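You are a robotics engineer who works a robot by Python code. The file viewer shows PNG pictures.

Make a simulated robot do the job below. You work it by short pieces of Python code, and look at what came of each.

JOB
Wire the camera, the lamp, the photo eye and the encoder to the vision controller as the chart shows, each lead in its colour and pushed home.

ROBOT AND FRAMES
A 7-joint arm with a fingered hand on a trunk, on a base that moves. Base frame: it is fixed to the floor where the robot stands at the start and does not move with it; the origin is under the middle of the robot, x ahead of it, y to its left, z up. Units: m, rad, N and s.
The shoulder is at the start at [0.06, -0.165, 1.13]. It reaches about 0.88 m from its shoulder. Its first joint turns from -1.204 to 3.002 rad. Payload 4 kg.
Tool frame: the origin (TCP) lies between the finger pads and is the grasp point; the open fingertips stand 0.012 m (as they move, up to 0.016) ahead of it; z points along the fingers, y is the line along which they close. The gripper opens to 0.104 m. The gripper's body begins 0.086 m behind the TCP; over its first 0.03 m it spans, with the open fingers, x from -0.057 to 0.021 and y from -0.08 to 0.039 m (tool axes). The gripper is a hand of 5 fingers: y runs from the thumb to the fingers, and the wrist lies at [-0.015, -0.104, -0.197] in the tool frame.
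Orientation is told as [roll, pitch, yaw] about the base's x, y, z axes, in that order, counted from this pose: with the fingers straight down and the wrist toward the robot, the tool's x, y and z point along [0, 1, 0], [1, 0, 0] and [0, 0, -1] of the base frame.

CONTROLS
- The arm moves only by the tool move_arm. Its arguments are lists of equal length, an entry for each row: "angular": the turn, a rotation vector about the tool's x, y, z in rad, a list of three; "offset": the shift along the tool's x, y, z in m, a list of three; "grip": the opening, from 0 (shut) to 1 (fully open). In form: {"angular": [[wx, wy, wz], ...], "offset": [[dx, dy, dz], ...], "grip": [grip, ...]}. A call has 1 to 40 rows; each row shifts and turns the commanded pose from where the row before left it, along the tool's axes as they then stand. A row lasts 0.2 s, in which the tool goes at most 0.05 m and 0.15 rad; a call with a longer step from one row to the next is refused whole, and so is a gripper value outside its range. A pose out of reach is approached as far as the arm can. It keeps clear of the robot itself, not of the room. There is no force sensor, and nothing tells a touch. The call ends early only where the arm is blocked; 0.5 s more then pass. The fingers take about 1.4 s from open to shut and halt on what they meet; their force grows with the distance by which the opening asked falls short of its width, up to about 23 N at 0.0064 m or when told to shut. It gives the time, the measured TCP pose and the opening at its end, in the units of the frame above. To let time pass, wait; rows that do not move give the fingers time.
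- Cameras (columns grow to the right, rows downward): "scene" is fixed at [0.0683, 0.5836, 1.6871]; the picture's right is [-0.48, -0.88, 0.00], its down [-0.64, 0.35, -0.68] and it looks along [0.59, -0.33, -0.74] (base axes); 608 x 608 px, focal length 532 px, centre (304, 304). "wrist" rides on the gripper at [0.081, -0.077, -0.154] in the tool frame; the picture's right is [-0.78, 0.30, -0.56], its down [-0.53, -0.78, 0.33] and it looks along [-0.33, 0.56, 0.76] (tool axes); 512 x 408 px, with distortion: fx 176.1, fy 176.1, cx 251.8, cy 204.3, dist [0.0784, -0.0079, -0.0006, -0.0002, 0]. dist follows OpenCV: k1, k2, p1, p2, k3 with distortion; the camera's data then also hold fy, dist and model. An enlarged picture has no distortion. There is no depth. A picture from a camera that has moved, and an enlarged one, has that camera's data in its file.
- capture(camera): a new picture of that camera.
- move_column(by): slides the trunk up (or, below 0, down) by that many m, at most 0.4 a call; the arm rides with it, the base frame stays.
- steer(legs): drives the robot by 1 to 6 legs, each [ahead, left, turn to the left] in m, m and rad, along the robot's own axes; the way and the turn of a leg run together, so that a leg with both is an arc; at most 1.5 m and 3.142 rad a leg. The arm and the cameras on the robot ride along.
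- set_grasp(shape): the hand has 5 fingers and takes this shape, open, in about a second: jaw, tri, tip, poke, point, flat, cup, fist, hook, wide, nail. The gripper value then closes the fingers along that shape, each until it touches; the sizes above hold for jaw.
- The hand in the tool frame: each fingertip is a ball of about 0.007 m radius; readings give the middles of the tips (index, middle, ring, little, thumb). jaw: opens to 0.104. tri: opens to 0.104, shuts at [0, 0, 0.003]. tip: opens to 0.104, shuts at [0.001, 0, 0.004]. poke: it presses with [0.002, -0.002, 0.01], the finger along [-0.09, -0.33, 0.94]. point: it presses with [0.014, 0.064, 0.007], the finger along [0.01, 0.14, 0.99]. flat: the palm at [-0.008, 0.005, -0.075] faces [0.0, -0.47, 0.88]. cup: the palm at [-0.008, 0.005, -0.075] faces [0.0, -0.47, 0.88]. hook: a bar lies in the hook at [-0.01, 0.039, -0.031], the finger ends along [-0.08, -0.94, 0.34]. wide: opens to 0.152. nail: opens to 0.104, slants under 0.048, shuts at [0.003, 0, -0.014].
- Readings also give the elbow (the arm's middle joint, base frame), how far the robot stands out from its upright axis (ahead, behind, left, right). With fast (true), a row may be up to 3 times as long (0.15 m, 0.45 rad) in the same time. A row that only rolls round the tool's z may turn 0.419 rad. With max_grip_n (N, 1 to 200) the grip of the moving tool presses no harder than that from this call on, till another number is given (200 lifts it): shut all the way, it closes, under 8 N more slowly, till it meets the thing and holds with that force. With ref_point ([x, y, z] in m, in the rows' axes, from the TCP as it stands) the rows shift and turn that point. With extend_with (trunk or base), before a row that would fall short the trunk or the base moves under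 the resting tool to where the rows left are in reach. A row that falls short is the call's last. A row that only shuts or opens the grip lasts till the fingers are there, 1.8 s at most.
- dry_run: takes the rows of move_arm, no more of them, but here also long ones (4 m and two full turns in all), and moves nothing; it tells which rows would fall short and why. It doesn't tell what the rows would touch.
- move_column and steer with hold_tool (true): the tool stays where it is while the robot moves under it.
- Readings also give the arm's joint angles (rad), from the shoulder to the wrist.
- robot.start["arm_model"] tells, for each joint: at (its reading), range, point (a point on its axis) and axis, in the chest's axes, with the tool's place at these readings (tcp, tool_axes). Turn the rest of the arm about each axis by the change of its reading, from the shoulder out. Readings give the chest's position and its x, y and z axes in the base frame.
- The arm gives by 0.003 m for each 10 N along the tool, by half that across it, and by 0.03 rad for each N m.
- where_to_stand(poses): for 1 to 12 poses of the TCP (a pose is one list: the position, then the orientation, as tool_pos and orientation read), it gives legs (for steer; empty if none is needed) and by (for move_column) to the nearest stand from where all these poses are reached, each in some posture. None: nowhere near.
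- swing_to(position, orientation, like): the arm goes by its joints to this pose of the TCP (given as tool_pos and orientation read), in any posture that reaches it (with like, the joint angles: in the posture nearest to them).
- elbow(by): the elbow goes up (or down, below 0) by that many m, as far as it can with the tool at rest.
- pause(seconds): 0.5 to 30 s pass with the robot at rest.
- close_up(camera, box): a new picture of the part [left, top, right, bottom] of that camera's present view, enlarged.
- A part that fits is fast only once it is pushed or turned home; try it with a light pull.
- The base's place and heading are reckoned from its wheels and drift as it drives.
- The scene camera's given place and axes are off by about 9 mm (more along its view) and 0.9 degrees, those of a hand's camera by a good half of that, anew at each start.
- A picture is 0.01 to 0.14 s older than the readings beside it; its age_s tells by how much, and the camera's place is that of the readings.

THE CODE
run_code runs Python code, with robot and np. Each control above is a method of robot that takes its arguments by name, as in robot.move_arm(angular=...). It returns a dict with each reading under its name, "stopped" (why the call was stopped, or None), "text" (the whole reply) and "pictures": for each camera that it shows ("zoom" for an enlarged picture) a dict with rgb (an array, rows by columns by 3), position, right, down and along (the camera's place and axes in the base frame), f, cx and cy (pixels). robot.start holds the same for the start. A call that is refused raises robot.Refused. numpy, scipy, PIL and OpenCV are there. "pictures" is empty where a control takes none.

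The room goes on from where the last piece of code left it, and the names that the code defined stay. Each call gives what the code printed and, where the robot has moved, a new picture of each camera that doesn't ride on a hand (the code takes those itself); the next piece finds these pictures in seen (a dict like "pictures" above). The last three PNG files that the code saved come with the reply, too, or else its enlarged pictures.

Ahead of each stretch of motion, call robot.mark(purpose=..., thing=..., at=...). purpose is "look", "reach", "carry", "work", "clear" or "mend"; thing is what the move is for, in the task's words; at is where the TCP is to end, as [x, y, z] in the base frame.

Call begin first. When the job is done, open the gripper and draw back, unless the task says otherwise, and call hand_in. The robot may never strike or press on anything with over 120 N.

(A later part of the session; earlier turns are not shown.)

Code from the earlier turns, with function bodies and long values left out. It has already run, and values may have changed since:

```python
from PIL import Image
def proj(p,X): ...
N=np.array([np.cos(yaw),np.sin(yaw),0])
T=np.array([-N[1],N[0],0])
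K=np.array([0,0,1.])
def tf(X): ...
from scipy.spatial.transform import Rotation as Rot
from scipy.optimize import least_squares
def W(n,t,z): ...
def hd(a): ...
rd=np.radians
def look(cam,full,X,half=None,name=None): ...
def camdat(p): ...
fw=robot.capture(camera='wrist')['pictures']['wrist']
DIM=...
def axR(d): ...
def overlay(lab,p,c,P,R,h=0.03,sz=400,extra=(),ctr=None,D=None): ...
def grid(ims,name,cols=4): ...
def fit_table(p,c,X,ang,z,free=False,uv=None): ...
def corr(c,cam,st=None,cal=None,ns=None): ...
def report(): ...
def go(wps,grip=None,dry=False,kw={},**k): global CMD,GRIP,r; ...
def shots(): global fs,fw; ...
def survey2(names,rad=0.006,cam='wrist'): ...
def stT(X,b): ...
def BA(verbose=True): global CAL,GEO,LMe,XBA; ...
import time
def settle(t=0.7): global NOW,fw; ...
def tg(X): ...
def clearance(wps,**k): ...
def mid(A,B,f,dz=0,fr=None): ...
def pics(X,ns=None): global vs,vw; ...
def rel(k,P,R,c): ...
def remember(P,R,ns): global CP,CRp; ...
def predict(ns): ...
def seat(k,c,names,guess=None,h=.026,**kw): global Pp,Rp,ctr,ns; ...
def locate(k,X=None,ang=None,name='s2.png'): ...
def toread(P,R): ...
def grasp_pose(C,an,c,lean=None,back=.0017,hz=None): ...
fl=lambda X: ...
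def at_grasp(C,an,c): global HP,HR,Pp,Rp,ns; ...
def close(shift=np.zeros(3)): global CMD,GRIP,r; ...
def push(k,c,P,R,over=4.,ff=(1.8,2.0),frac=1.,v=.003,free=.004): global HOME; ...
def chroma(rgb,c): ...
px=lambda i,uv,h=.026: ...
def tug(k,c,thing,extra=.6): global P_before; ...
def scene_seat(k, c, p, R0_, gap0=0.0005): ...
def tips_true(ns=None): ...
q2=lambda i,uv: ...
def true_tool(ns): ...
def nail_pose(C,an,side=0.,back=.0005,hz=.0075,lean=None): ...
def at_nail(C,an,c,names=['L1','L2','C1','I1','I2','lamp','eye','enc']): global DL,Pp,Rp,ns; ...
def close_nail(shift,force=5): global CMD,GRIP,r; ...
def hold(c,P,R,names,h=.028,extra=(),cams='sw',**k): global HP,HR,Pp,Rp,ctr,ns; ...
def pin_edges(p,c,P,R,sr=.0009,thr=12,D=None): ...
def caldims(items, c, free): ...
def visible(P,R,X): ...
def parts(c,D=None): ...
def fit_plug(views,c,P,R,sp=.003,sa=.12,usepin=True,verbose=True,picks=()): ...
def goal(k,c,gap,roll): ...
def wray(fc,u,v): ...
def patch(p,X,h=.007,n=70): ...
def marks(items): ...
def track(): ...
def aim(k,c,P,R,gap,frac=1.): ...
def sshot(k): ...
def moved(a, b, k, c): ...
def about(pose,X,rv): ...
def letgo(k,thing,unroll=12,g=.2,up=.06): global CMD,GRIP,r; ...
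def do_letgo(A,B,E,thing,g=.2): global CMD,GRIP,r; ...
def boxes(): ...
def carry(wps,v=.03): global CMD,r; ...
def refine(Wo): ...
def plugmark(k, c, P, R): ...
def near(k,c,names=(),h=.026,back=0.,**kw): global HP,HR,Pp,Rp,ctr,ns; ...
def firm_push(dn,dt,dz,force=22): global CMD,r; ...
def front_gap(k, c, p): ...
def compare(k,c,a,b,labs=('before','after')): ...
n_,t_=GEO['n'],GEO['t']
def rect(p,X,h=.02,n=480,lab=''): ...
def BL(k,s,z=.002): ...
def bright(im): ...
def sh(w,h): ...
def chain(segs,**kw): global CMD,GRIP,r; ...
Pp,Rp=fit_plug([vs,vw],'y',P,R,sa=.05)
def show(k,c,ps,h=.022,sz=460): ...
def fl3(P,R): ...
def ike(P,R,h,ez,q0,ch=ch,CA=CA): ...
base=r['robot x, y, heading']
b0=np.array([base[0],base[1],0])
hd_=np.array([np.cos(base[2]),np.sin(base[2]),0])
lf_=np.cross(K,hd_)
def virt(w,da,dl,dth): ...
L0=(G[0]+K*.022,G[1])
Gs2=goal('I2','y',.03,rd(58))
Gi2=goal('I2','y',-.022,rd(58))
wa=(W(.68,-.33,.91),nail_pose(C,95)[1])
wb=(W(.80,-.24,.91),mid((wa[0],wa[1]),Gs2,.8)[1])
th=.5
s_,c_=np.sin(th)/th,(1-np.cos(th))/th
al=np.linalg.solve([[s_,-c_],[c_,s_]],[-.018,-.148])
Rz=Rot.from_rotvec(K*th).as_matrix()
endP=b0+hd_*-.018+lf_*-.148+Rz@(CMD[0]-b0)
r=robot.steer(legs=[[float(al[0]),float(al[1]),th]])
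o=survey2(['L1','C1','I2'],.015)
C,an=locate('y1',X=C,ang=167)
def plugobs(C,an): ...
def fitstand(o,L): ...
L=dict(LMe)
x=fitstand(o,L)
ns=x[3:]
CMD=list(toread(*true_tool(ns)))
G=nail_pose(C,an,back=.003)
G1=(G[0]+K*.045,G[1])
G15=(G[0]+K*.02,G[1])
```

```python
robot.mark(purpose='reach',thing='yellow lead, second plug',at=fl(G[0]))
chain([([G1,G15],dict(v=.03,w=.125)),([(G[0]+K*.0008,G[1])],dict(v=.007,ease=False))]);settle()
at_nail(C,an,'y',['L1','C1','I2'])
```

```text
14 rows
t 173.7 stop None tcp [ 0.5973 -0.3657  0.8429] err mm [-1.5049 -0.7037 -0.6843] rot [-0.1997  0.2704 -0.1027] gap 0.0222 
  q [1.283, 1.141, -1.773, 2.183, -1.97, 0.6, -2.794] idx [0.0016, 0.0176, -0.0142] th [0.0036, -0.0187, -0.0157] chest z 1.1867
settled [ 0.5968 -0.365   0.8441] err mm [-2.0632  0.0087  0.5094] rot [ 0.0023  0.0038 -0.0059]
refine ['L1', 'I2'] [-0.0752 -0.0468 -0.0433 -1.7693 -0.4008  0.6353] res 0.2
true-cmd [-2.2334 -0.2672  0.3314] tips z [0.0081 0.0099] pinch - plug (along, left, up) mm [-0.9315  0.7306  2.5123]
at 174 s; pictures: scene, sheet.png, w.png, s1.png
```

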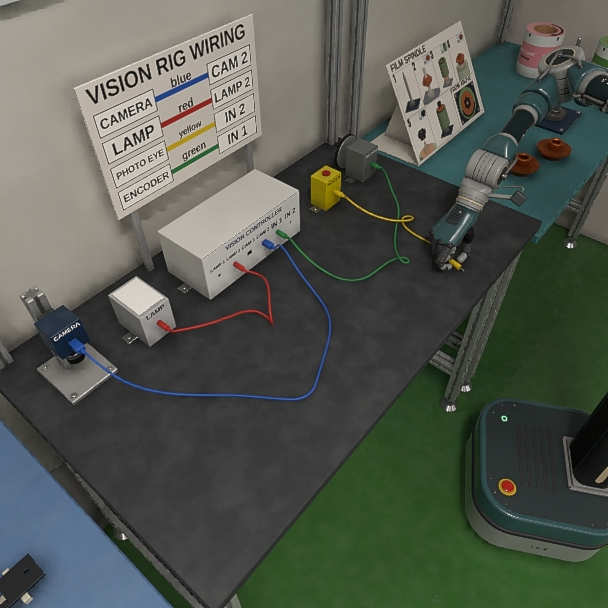

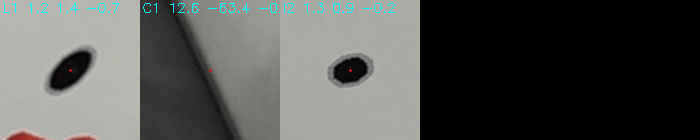

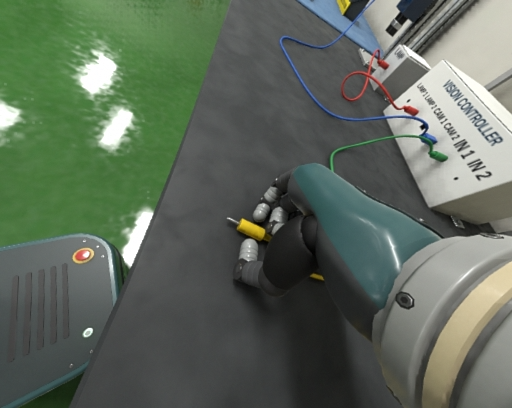

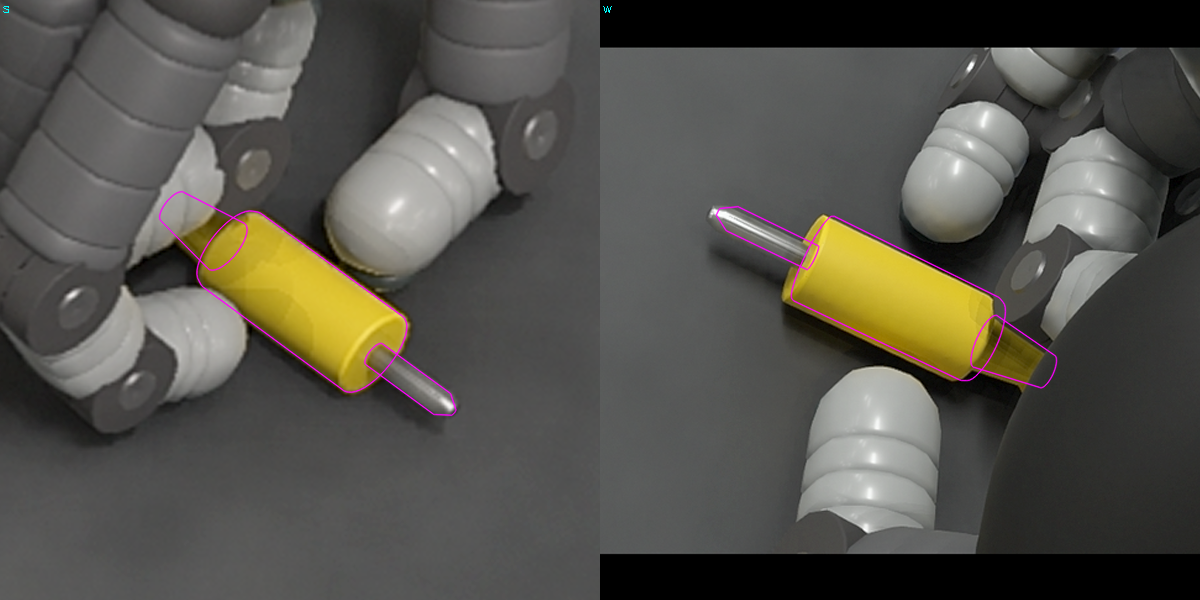

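```python
robot.mark(purpose='reach',thing='yellow lead, second plug',at=fl(CMD[0]-K*.002))
close_nail(-K*.002-hd(an)*.0007)
Rp=axR(hd(an));hold('y',C+Rp[:,0]*DIM['y']['L']/2,Rp,['L1','I2'])
```

```text
t 174.5 stop None tcp [ 0.5994 -0.3656  0.8437] err mm [-0.1288 -0.4758  2.1157] rot [-0.1988  0.2685 -0.1048] gap 0.0115 
  q [1.279, 1.14, -1.772, 2.178, -1.97, 0.597, -2.796] idx [0.0033, 0.0119, -0.0124] th [0.0031, -0.0141, -0.0143] chest z 1.1868
settled [ 0.5979 -0.3642  0.8436] err mm [-1.5798  0.9636  1.9729] rot [ 0.003   0.0035 -0.0048]
refine ['L1', 'I2'] [ 0.1146 -0.0509  0.0197 -0.2597 -0.1989 -0.2766] res 0.0
fit pts [49, 225] [41, 63] med 0.067 shift mm [-0.4958  0.2683 -0.6626] turn deg [0.0001 0.0149 2.0546]
in tool: face [ 0.018  -0.0016 -0.0086] axis [ 0.98   -0.0409  0.1947] centre [ 0.0051 -0.001  -0.0112] true-cmd [-1.4564  0.8052  1.978 ]
at 174 s; pictures: scene, sheet.png, w.png, s1.png
```

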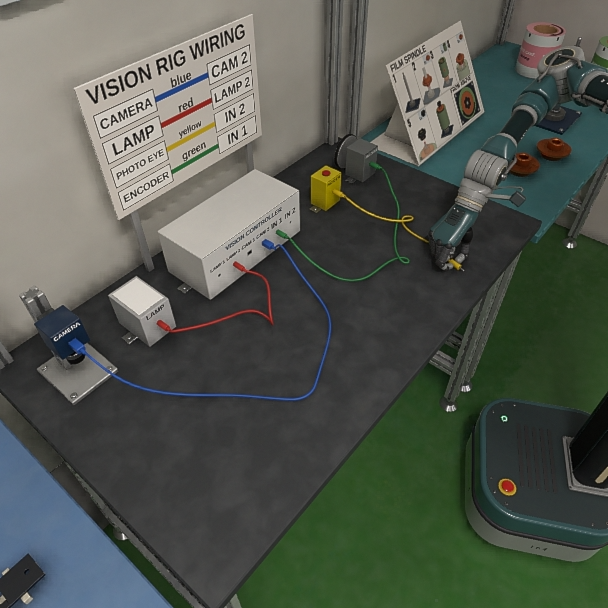

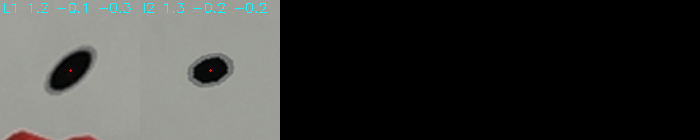

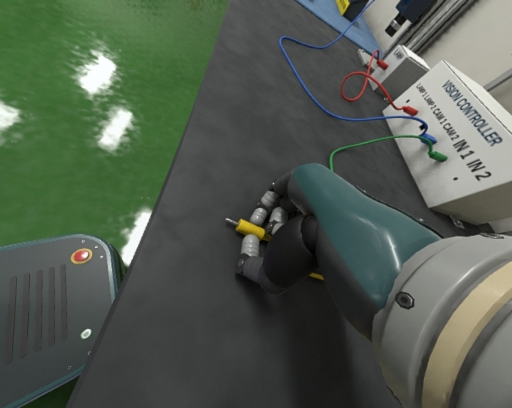

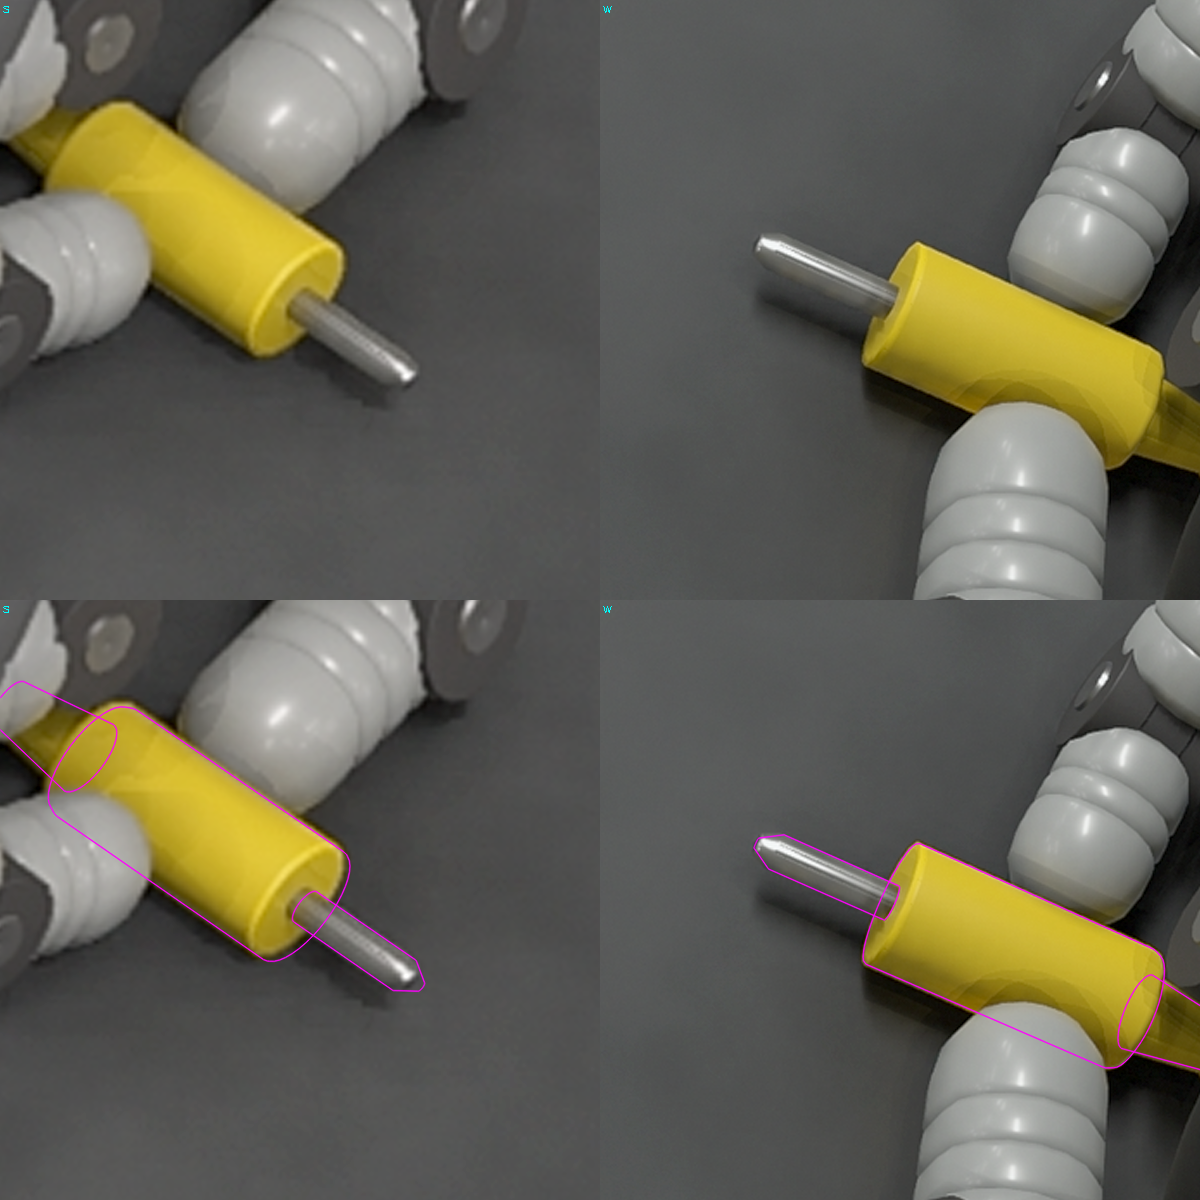

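```python
r=robot.pause(seconds=.5);report();shots()
Gs2=goal('I2','y',.03,rd(58));Gi2=goal('I2','y',-.022,rd(58));L0=(CMD[0]+K*.024,CMD[1])
Ra=nail_pose(C,100)[1];wa=(toread(W(.67,-.32,.912),np.eye(3))[0],Ra);wb=(toread(W(.80,-.225,.915),np.eye(3))[0],mid(wa,Gs2,.8)[1])
clearance([L0,wa,wb,Gs2,goal('I2','y',-.014,rd(58))]);go([L0,wa,wb,Gs2,Gi2],dry=True)
```

```text
t 175.0 stop None tcp [ 0.5988 -0.3647  0.8421] err mm [-0.7595  0.403   0.5157] rot [-0.1988  0.2685 -0.1048] gap 0.0103 
  q [1.279, 1.14, -1.773, 2.176, -1.97, 0.597, -2.798] idx [0.0028, 0.0096, -0.0144] th [0.0033, -0.0137, -0.0154] chest z 1.1867
{'ctrl': (0.0051, 29, 13), 'table': (0.0193, 0, 1), 'plugI1': (0.0271, 28, 1)}
30 rows every row is in reach
fingertips at the last pose, as now bent (base frame): [[0.947, 0.138, 0.892], [0.938, 0.113, 0.922], [0.923, 0.105, 0.927], [0.913, 0.097, 0.931], [0.944, 0.148, 0.912]]
at 175 s; pictures: scene, w.png
```

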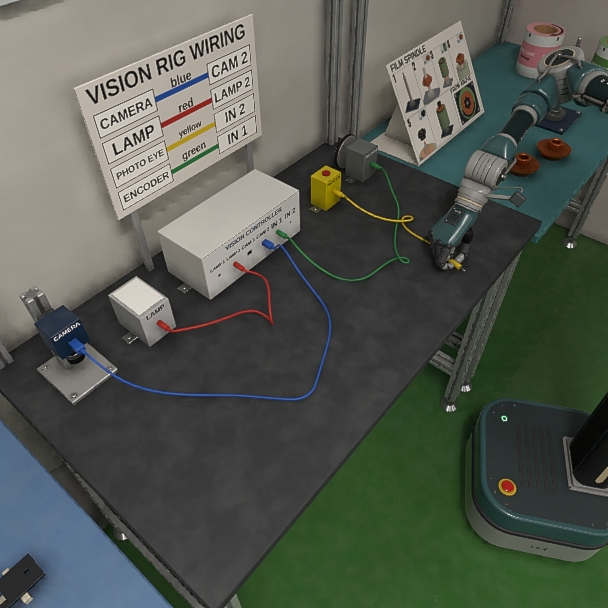

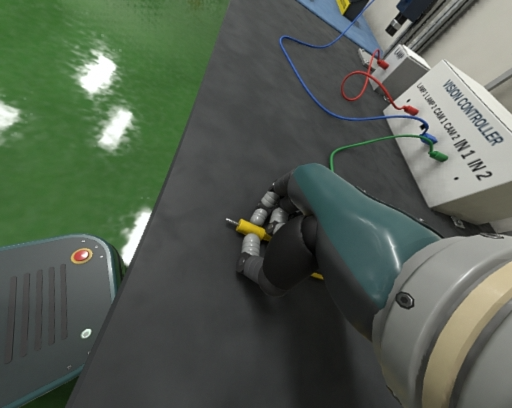

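```python
robot.mark(purpose='carry',thing='yellow lead plug to IN 2',at=fl(Gs2[0]))
go([L0],v=.007,ease=False);settle();hold('y',None,None,['L1','I2'])
```

```text
t 176.3 stop None tcp [ 0.5994 -0.3662  0.8646] err mm [-0.1532 -1.1078 -0.9843] rot [-0.1998  0.2686 -0.1049] gap 0.0079 
  q [1.321, 1.161, -1.747, 2.211, -1.913, 0.642, -2.808] idx [0.0033, 0.0101, -0.013] th [0.0033, -0.013, -0.0147] chest z 1.1867
settled [ 0.5983 -0.3628  0.8668] err mm [-1.1888  2.3315  1.2183] rot [ 0.002   0.0019 -0.0055]
refine ['L1', 'I2'] [ 0.2625 -1.9243 -0.6052 -2.1725  0.579  -0.8441] res 0.3
fit pts [63, 225] [37, 57] med 0.075 shift mm [-0.1855 -0.5387 -0.299 ] turn deg [ 0.     -0.7933  0.4287]
in tool: face [ 0.018  -0.0022 -0.0085] axis [ 0.9823 -0.0484  0.181 ] centre [ 0.0051 -0.0016 -0.0109] true-cmd [-1.7843  0.0776  0.4069]
at 176 s; pictures: scene, sheet.png, w.png, s1.png
```

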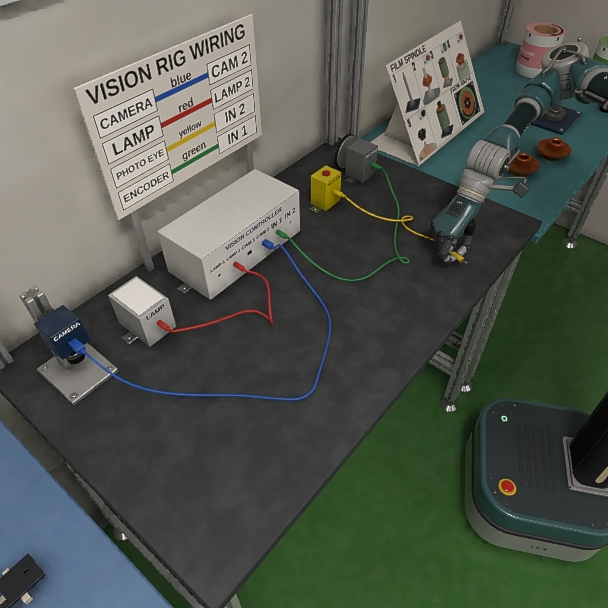

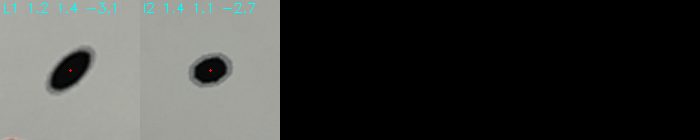

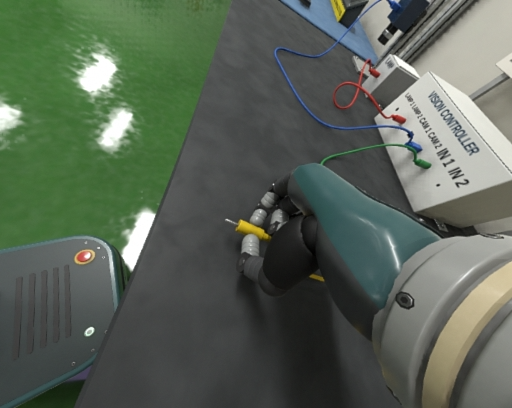

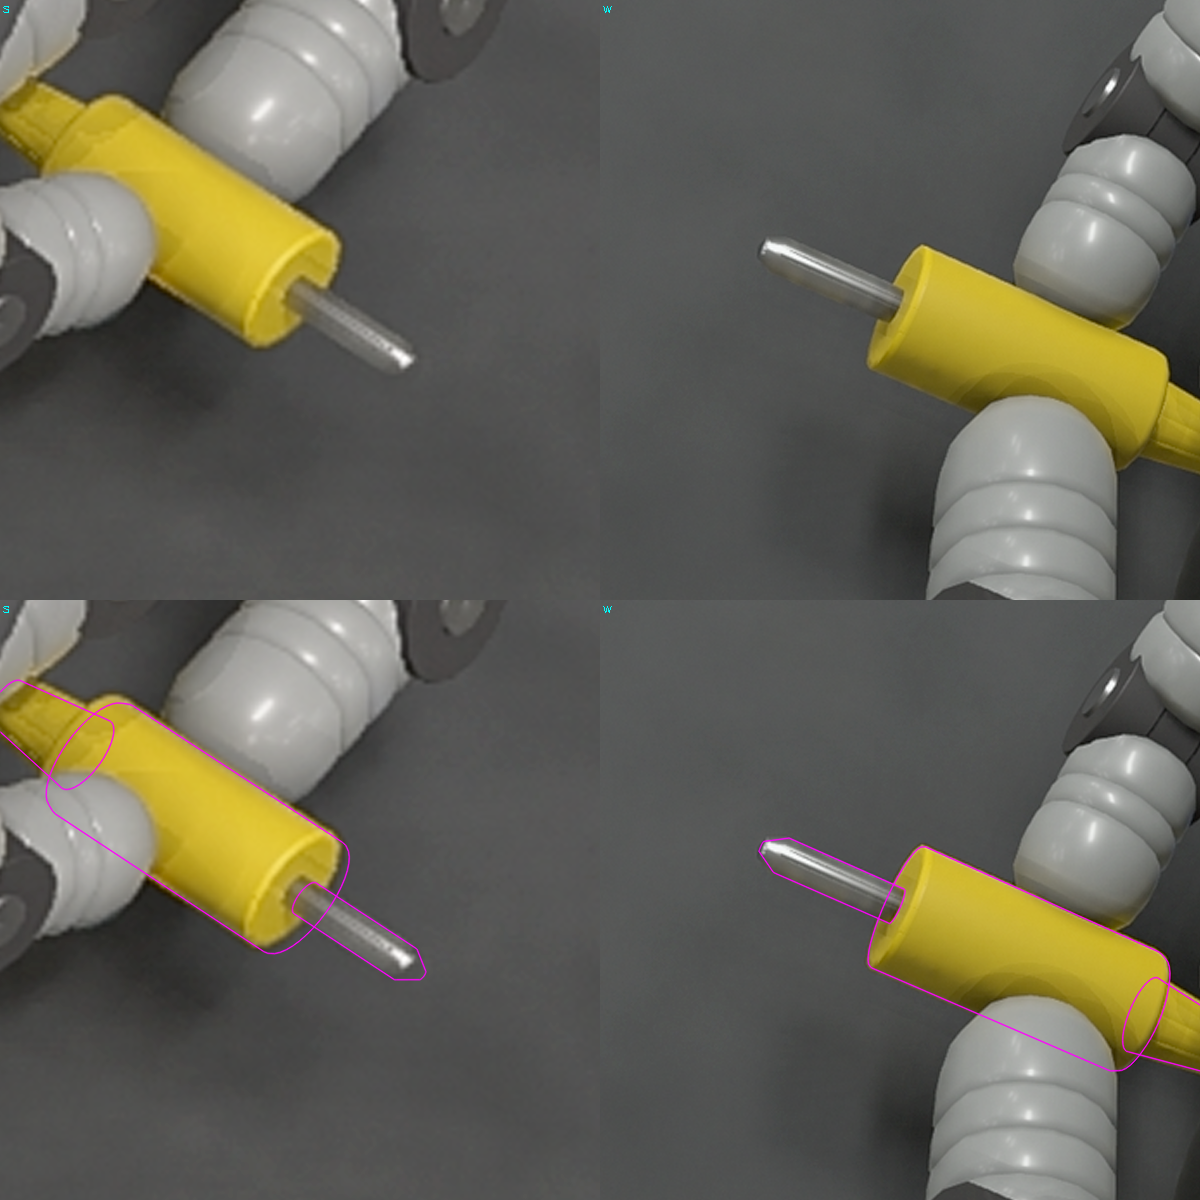

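```python
ROLL=rd(55);OFFS=N*-.0012+T*-.0008
Gs2=goal('I2','y',.03,ROLL)
wb=(wb[0],mid(wa,Gs2,.8)[1])
clearance([wa,wb,Gs2,goal('I2','y',-.014,ROLL)])
robot.mark(purpose='carry',thing='yellow lead plug to IN 2',at=fl(Gs2[0]))
go([wa,wb,Gs2],v=.03);settle()
hold('y',None,None,['L1','C1','I2']);rel('I2',Pp,Rp,'y')
```

```text
{'ctrl': (0.0031, 28, 13), 'table': (0.0226, 26, 4), 'plugI1': (0.0264, 27, 1)}
t 182.5 stop None tcp [ 0.8838 -0.1891  0.8915] err mm [-0.5191 -1.6856 -0.4456] rot [ 0.2453 -0.0434 -0.2478] gap 0.0061 
  q [1.182, 0.415, -1.079, 1.065, -1.986, 1.347, -0.384] idx [0.0037, 0.0101, -0.0137] th [0.0018, -0.0128, -0.0152] chest z 1.1813
settled [ 0.8824 -0.1907  0.8907] err mm [-1.9201 -3.3557 -1.278 ] rot [-0.0006  0.0006 -0.0031]
refine ['C1'] [ 1.2995  0.8525  0.6039  1.1152 -0.3623 -1.1501] res 0.1
fit pts [63, 238] [42, 61] med 0.063 shift mm [0.3053 0.9485 0.2601] turn deg [-0.0001  2.2058  3.5748]
in tool: face [ 0.018  -0.0038 -0.0074] axis [ 0.9697 -0.1106  0.2177] centre [ 0.0053 -0.0024 -0.0102] true-cmd [-0.1829 -2.8057 -0.6324]
tip-socket mm [-28.8198   0.5944   0.4217] face-socket [-42.5865  -0.274    0.0173] axis [0.9976 0.0629 0.0293] z-axis [ 0.0349 -0.8196  0.5719]
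at 182 s; pictures: scene, sheet.png, w.png, s1.png
```

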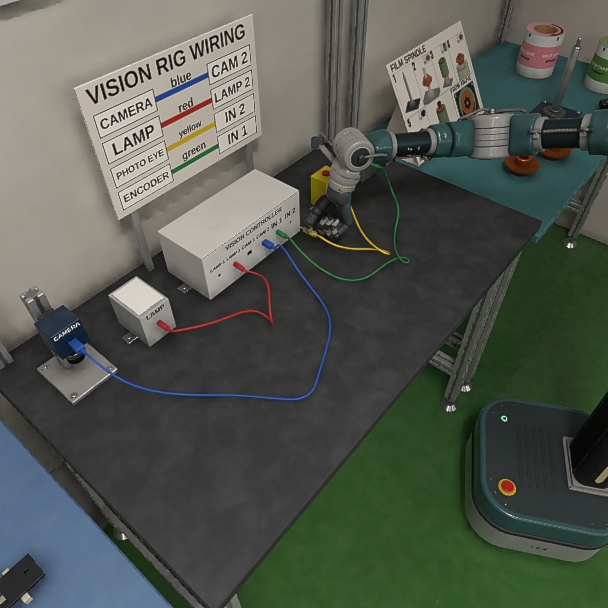

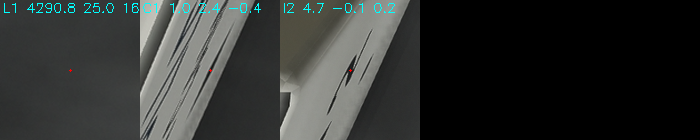

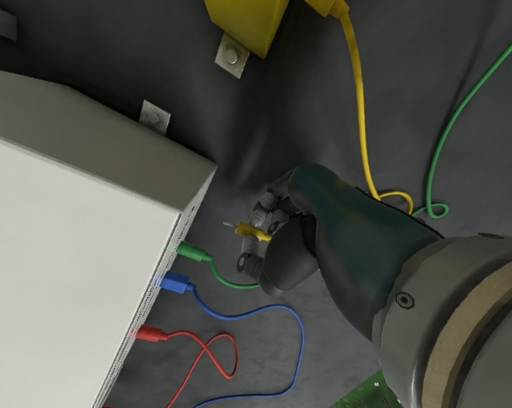

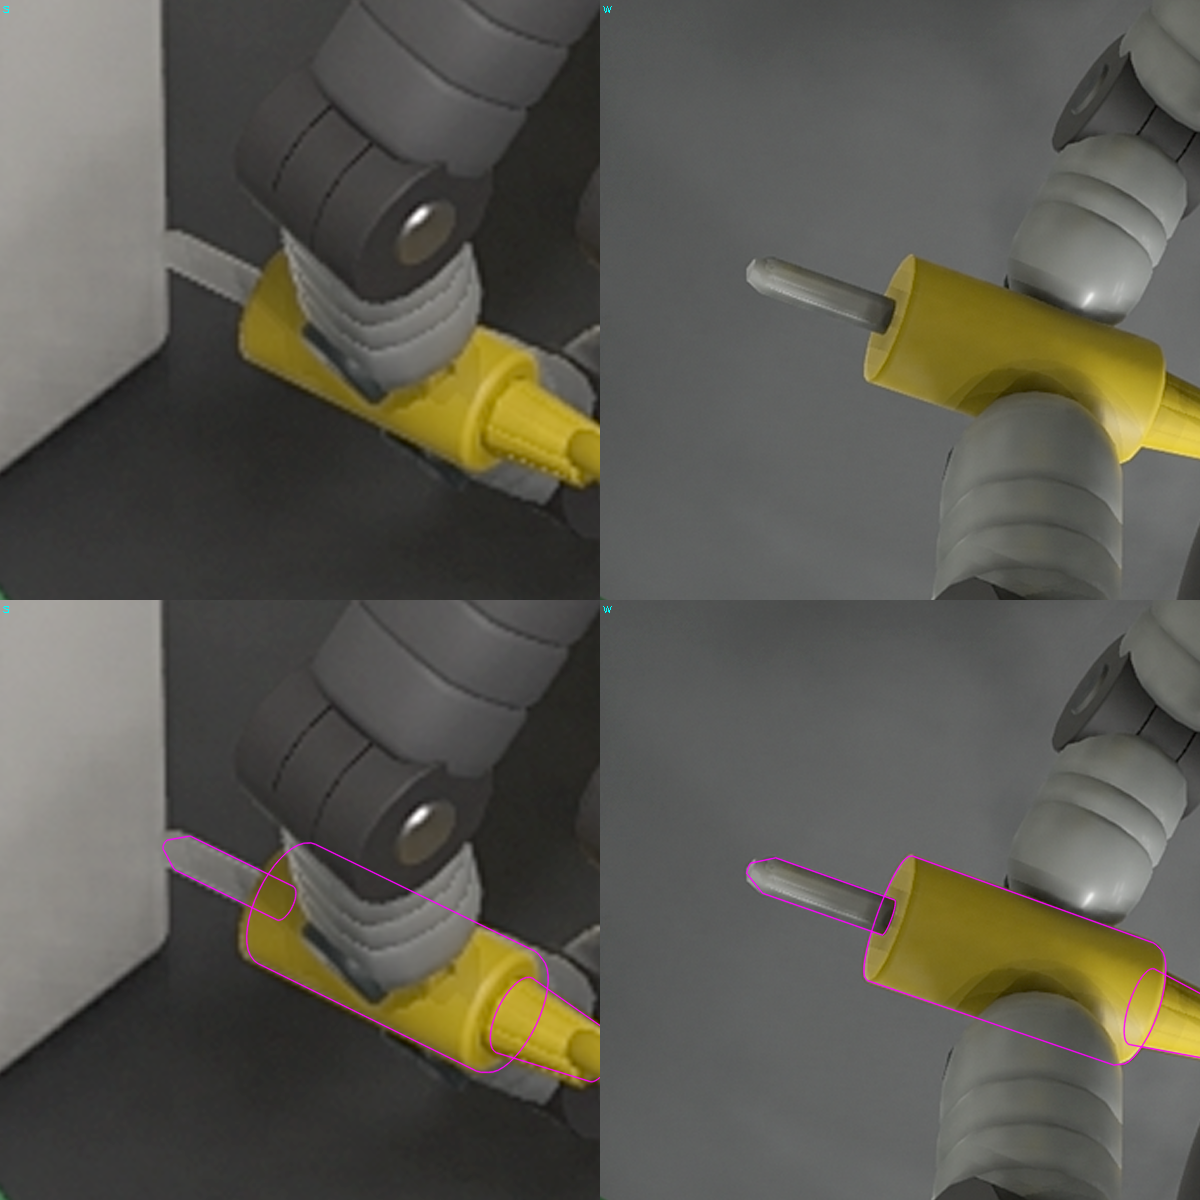

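```python
print(tg(LMe['_m2']-LMe['I2'])*1e3)
o=track();print(list(o))
o2=survey2(['I2'],.003)
X=BL('eye',1);ims=[rect(corr(look('wrist',corr(fw,'wrist'),X),'wrist'),X,lab='eye L raw')]
X=LMe['_m2'].copy();X[2]=GEO['zt']+.002;ims.append(rect(corr(look('wrist',corr(fw,'wrist'),X),'wrist'),X,lab='ctrl R raw'))
pw=corr(look('wrist',corr(fw,'wrist'),LMe['I2']),'wrist');ims.append(overlay('I2',pw,None,LMe['I2'],Rp,h=.012,sz=480,ctr=LMe['I2'],extra=[LMe['I2']]))
grid(ims,'s1.png',3)
```

```text
[ 70.6817 -45.8363 -46.7109]
lost _m2 0.40245032
[]
at 182 s; pictures: sheet.png, s1.png
```

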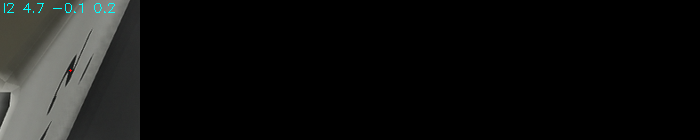

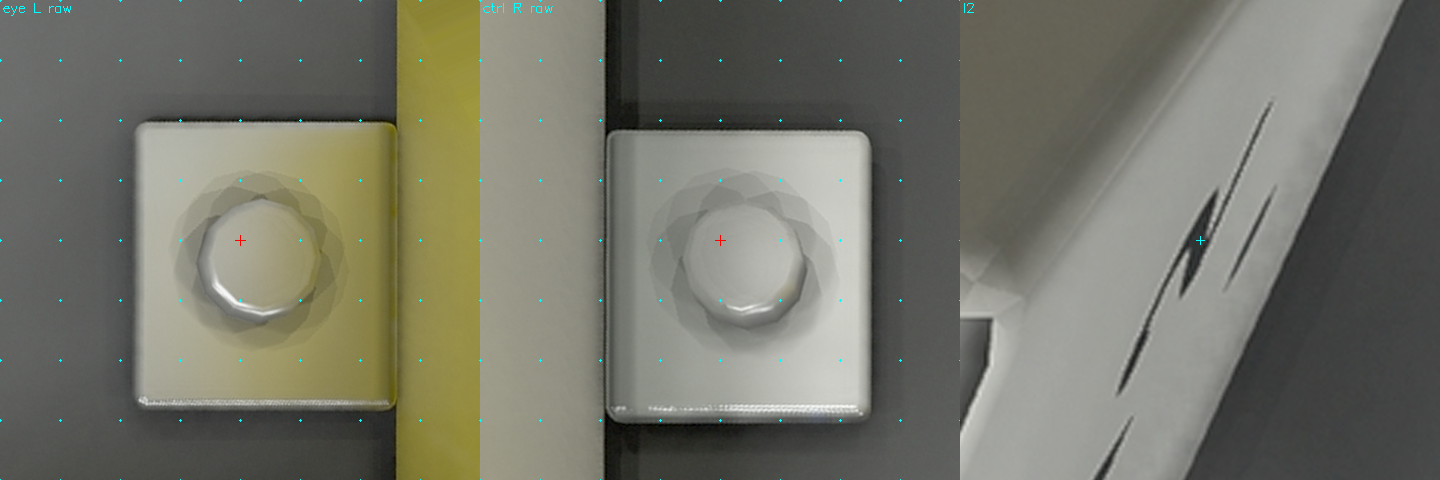

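```python
Rb=Rot.from_rotvec([0,0,CAL['st'][3][2]]).as_matrix()
ns=np.r_[Rb.T@(n_*.0023+t_*.0011),0,0,0]
P,R=predict(ns);ctr=P.copy();pics(ctr,ns)
Pp,Rp=fit_plug([vs,vw],'y',P,R,sa=.05);remember(Pp,Rp,ns);rel('I2',Pp,Rp,'y')
Pt,Rt=true_tool(ns);HP=Rt.T@(Pp-Pt);HR=Rt.T@Rp;print(HP,HR[:,0],tf(toread(Pt,Rt)[0]-CMD[0])*1e3)
XC=LMe['_m2'].copy()
marks([BL('eye',1,.003),XC])
grid([overlay(n2,v_,'y',Pp,Rp,h=.028,sz=600,ctr=ctr) for n2,v_ in(('s',vs),('w',vw))],'s1.png',2)
A=aim('I2','y',Pp,Rp,.003,.8);A2=aim('I2','y',Pp,Rp,-.014,.8);clearance([A,A2]);go([A,A2],dry=True)
```

```text
fit pts [81, 238] [41, 61] med 0.072 shift mm [ 0.1475 -0.4064  0.7123] turn deg [-0.0004 -0.1995  0.1368]
tip-socket mm [-28.1137   0.7905   0.5746] face-socket [-41.8794  -0.0735   0.1269] axis [0.9975 0.0626 0.0324] z-axis [ 0.0328 -0.8193  0.5725]
[ 0.0183 -0.0042 -0.0081] [ 0.9702 -0.113   0.2142] [ 0.3507 -2.1965 -1.278 ]
{'ctrl': (0.0046, 1, 13), 'table': (0.023, 0, 4), 'plugI1': (0.0264, 1, 1)}
2 rows every row is in reach
fingertips at the last pose, as now bent (base frame): [[0.939, 0.136, 0.892], [0.929, 0.108, 0.926], [0.914, 0.101, 0.931], [0.903, 0.095, 0.935], [0.935, 0.147, 0.912]]
at 182 s; pictures: scene, w.png, marks.png, s1.png
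```

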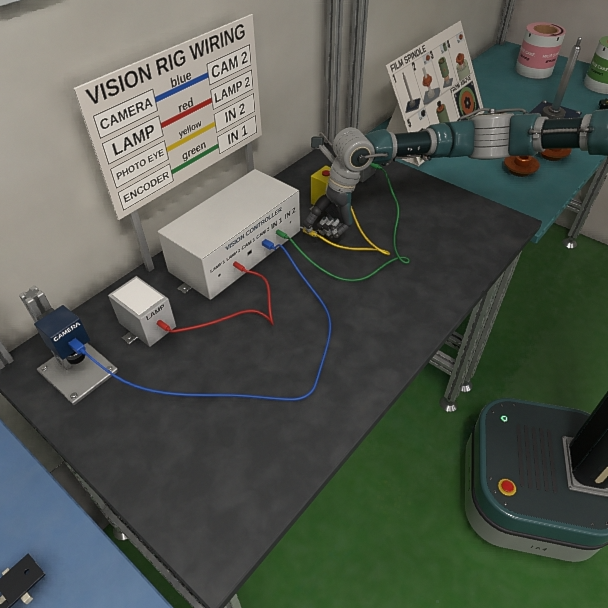

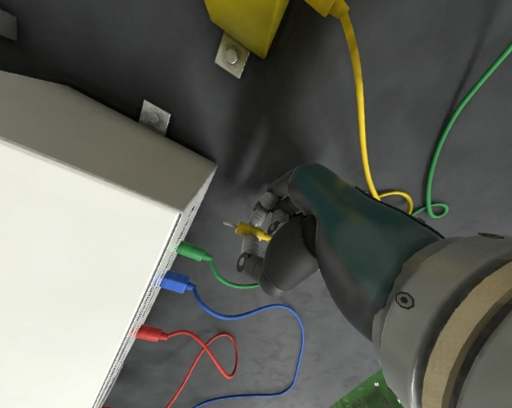

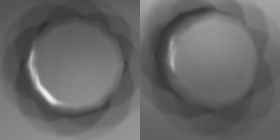

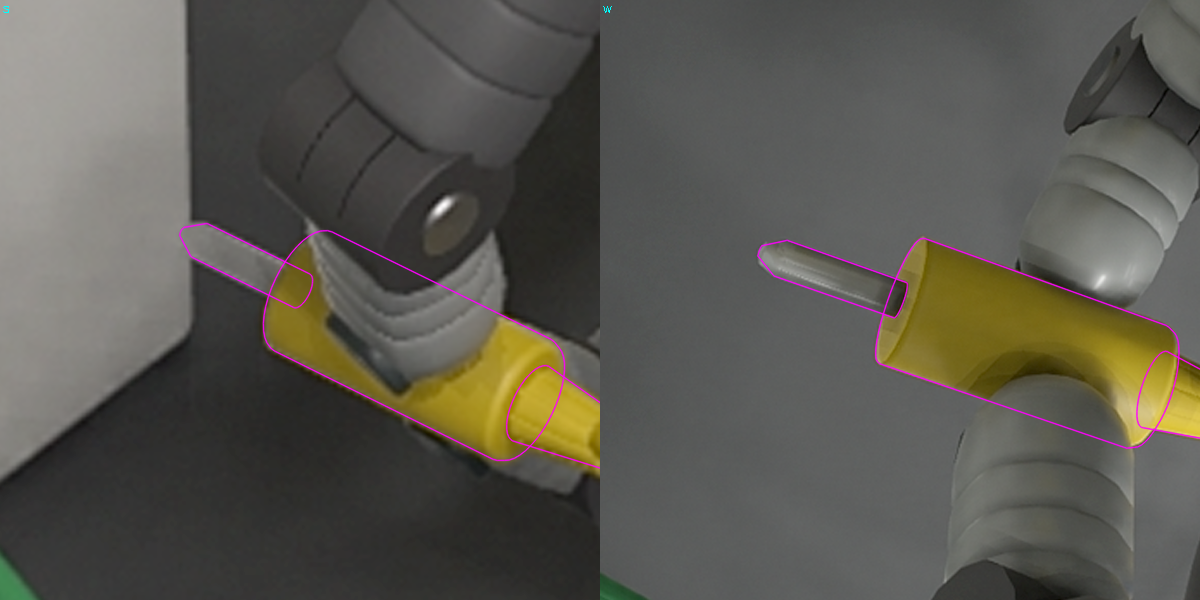

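```python
A=aim('I2','y',Pp,Rp,.003,.7)
robot.mark(purpose='carry',thing='yellow lead plug to IN 2',at=fl(A[0]))
go([A],v=.008);settle();near('I2','y')
X=BL('eye',1);Image.fromarray(rect(corr(look('wrist',corr(fw,'wrist'),X),'wrist',ns=ns),X,lab='eye L')).save('s2.png')
```

```text
t 184.4 stop None tcp [ 0.9096 -0.1892  0.8925] err mm [ 0.1073 -2.9904  0.4383] rot [ 0.2383 -0.0569 -0.2502] gap 0.0061 
  q [1.22, 0.363, -1.07, 0.908, -1.969, 1.335, -0.44] idx [0.0037, 0.0101, -0.0137] th [0.0018, -0.0128, -0.0152] chest z 1.1813
settled [ 0.9077 -0.1903  0.8899] err mm [-1.7909 -4.1012 -2.1707] rot [ 0.0002 -0.0029  0.0004]
_m0 0.93 [-2.2605 -0.8771]; _m1 0.98 [-2.6288 -1.3691]; refine ['_m0', '_m1'] [ 1.415   1.6343  1.0023  0.9681 -0.9169  0.2013] res 0.4
predicted: tip-socket mm [-3.1075 -0.6899  0.2363] face-socket [-16.9025  -1.0006   0.0358] axis [0.9996 0.0225 0.0145] z-axis [ 0.0102 -0.8209  0.571 ]
fit pts [73, 237] [37, 24] med 0.079 shift mm [ 0.0778 -0.127   0.232 ] turn deg [-0.0006 -0.1766  0.0859]
tip-socket mm [-3.0318 -0.8631  0.549 ] face-socket [-16.8267  -1.1507   0.3071] axis [0.9996 0.0208 0.0175] z-axis [ 0.0071 -0.821   0.5709]
in tool: face [ 0.0184 -0.0043 -0.0084] axis [ 0.9707 -0.1144  0.2111] true-cmd [ 0.2783 -2.991  -1.1818]
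at 184 s; pictures: scene, w.png, s1.png, s2.png
```

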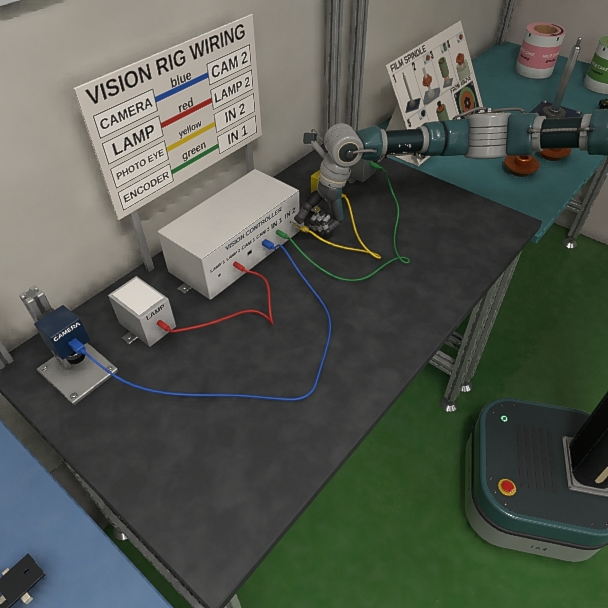

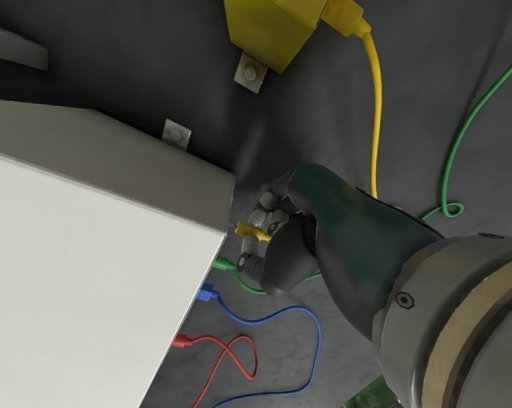

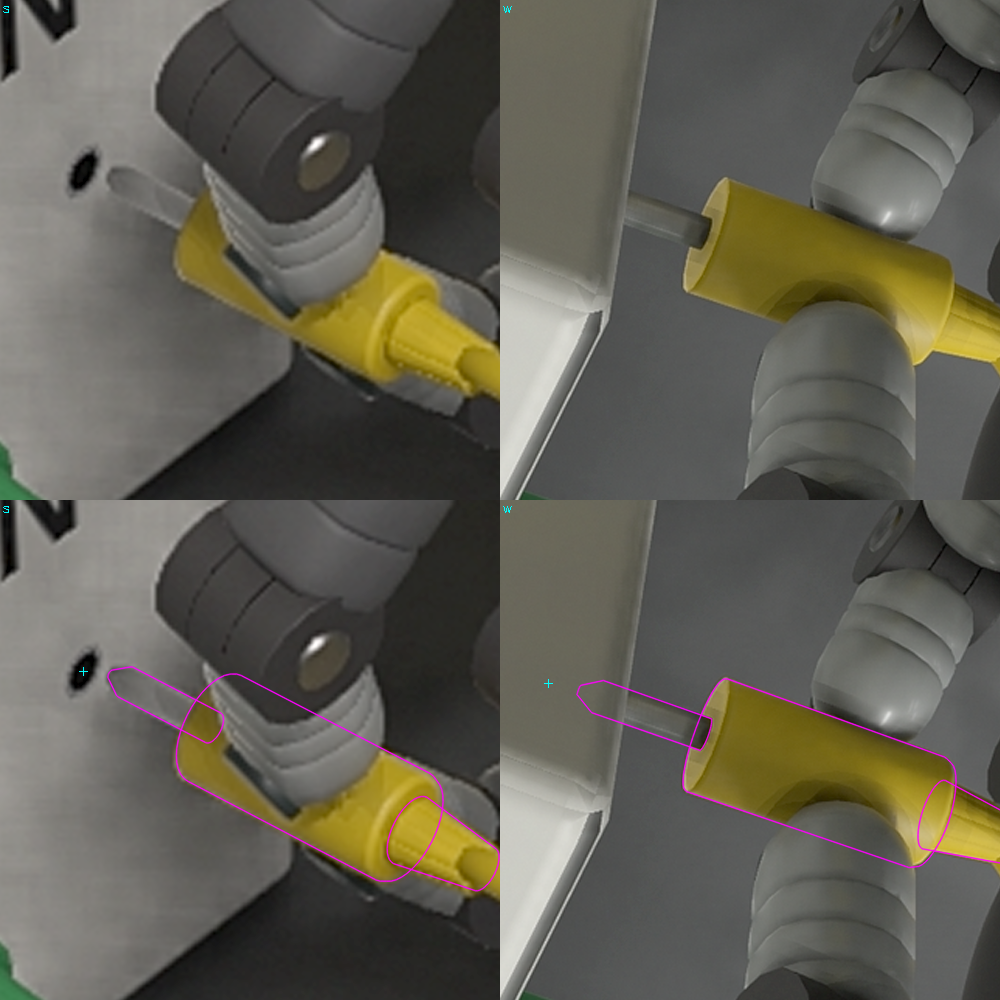

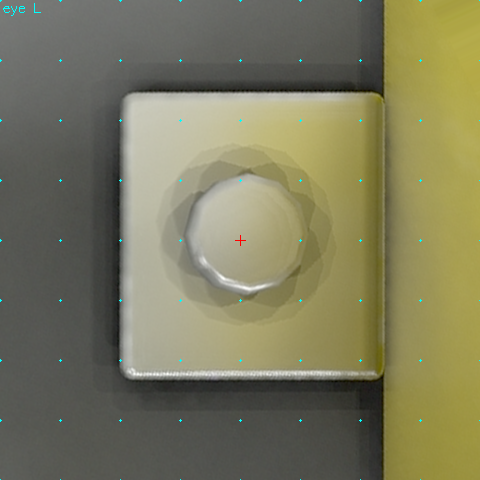

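```python
marks([BL('eye',1,.003),XC])
A=aim('I2','y',Pp,Rp,.0015,.4);B=aim('I2','y',Pp,Rp,-.004,.4)
robot.mark(purpose='work',thing='yellow lead plug into IN 2',at=fl(B[0]))
go([A,B],v=.002,ease=False);settle();near('I2','y',usepin=False)
```

```text
t 185.4 stop None tcp [ 0.9156 -0.1864  0.8911] err mm [-0.9328 -1.5122 -0.6258] rot [ 0.2303 -0.0561 -0.2486] gap 0.0061 
  q [1.236, 0.339, -1.07, 0.845, -1.963, 1.335, -0.463] idx [0.0037, 0.0101, -0.0137] th [0.0026, -0.0129, -0.0155] chest z 1.1813
settled [ 0.9149 -0.1893  0.8907] err mm [-1.6169 -4.4209 -1.0279] rot [-0.0042 -0.0041  0.0004]
_m0 0.98 [-1.1846 -1.5038]; _m1 0.99 [-1.0451 -1.4163]; refine ['_m0', '_m1'] [ 0.3826  1.5784 -0.1724  0.8269 -0.3247  0.0636] res 0.3
predicted: tip-socket mm [3.1012 0.0685 0.0561] face-socket [-10.6969  -0.1024  -0.0953] axis [0.9999 0.0124 0.011 ] z-axis [ 0.0038 -0.8186  0.5744]
fit pts [78, 192] [0, 0] med 0.068 shift mm [ 0.268   0.0541 -0.1399] turn deg [-0.0005 -0.7877 -0.6269]
tip-socket mm [ 3.3719 -0.3539 -0.1124] face-socket [-10.4272  -0.2827  -0.2492] axis [ 0.9999 -0.0052  0.0099] z-axis [-0.0099 -0.8186  0.5743]
in tool: face [ 0.0187 -0.0041 -0.0084] axis [ 0.9747 -0.1036  0.198 ] true-cmd [-0.615  -2.9791 -1.1725]
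at 185 s; pictures: scene, marks.png, w.png, s1.png
```

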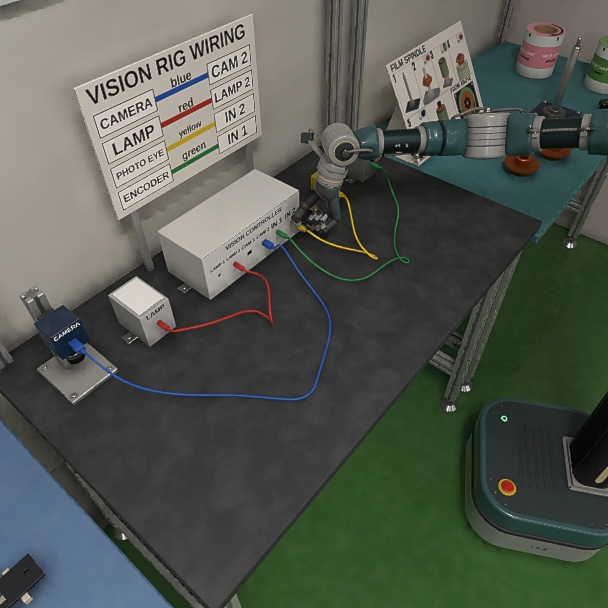

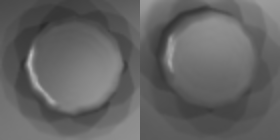

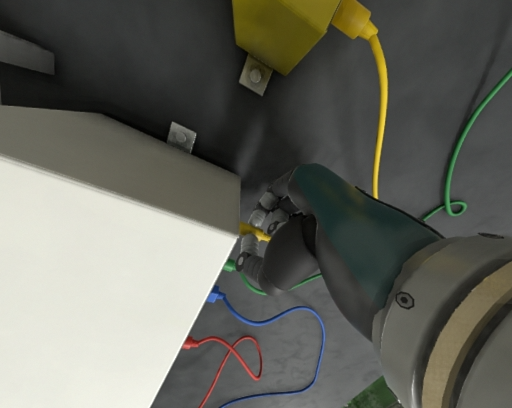

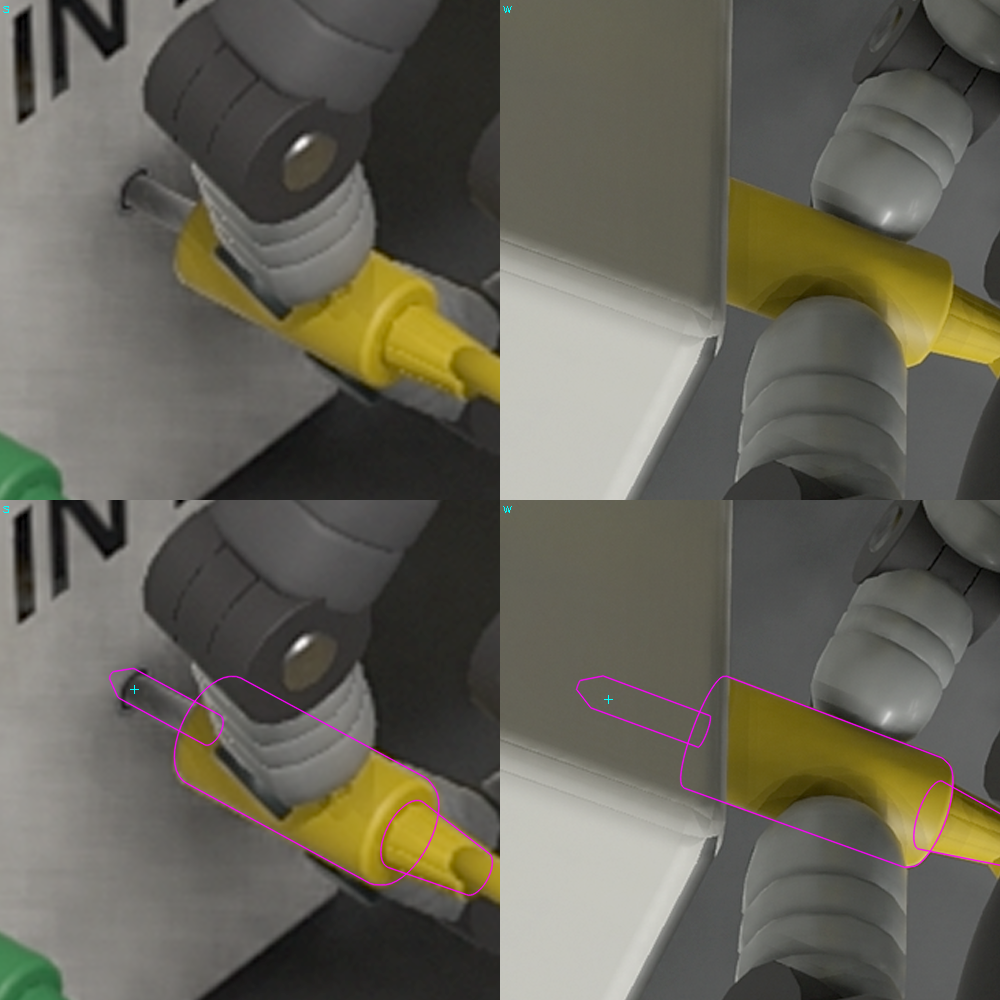

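```python
p0=sshot('I2')
robot.mark(purpose='work',thing='yellow lead plug: push home in IN 2',at=fl(CMD[0]+n_*.017))
firm_push(17.2,1.0,1.1);p1=sshot('I2');front_gap('I2','y',p1)
show('I2','y',[('before',p0),('after',p1)],sz=560)
o=track();ns=refine(o);print('true-cmd',tf(toread(*true_tool(ns))[0]-CMD[0])*1e3)
```

```text
t 187.3 stop None tcp [ 0.9297 -0.1855  0.8929] err mm [-3.9847 -2.0775  0.0742] rot [ 0.2283 -0.0552 -0.2521] gap 0.0055 
  q [1.271, 0.283, -1.066, 0.696, -1.95, 1.319, -0.548] idx [0.0035, 0.0088, -0.0137] th [0.0002, -0.0111, -0.0161] chest z 1.1807
settled [ 0.9278 -0.1867  0.8908] err mm [-5.921  -3.2461 -2.0114] rot [-0.0057  0.0004  0.002 ]
I2 gap mm -0.23 yaw -0.003 pitch -0.005 n 81
_m0 0.90 [-2.621  -0.3326]; _m1 0.98 [-2.6433 -0.3978]; refine ['_m0', '_m1'] [ 2.0284  1.1252  0.1203  0.7659 -0.8724  0.068 ] res 0.3
true-cmd [-3.4625 -2.8482 -1.9157]
at 187 s; pictures: scene, w.png, s1.png
```

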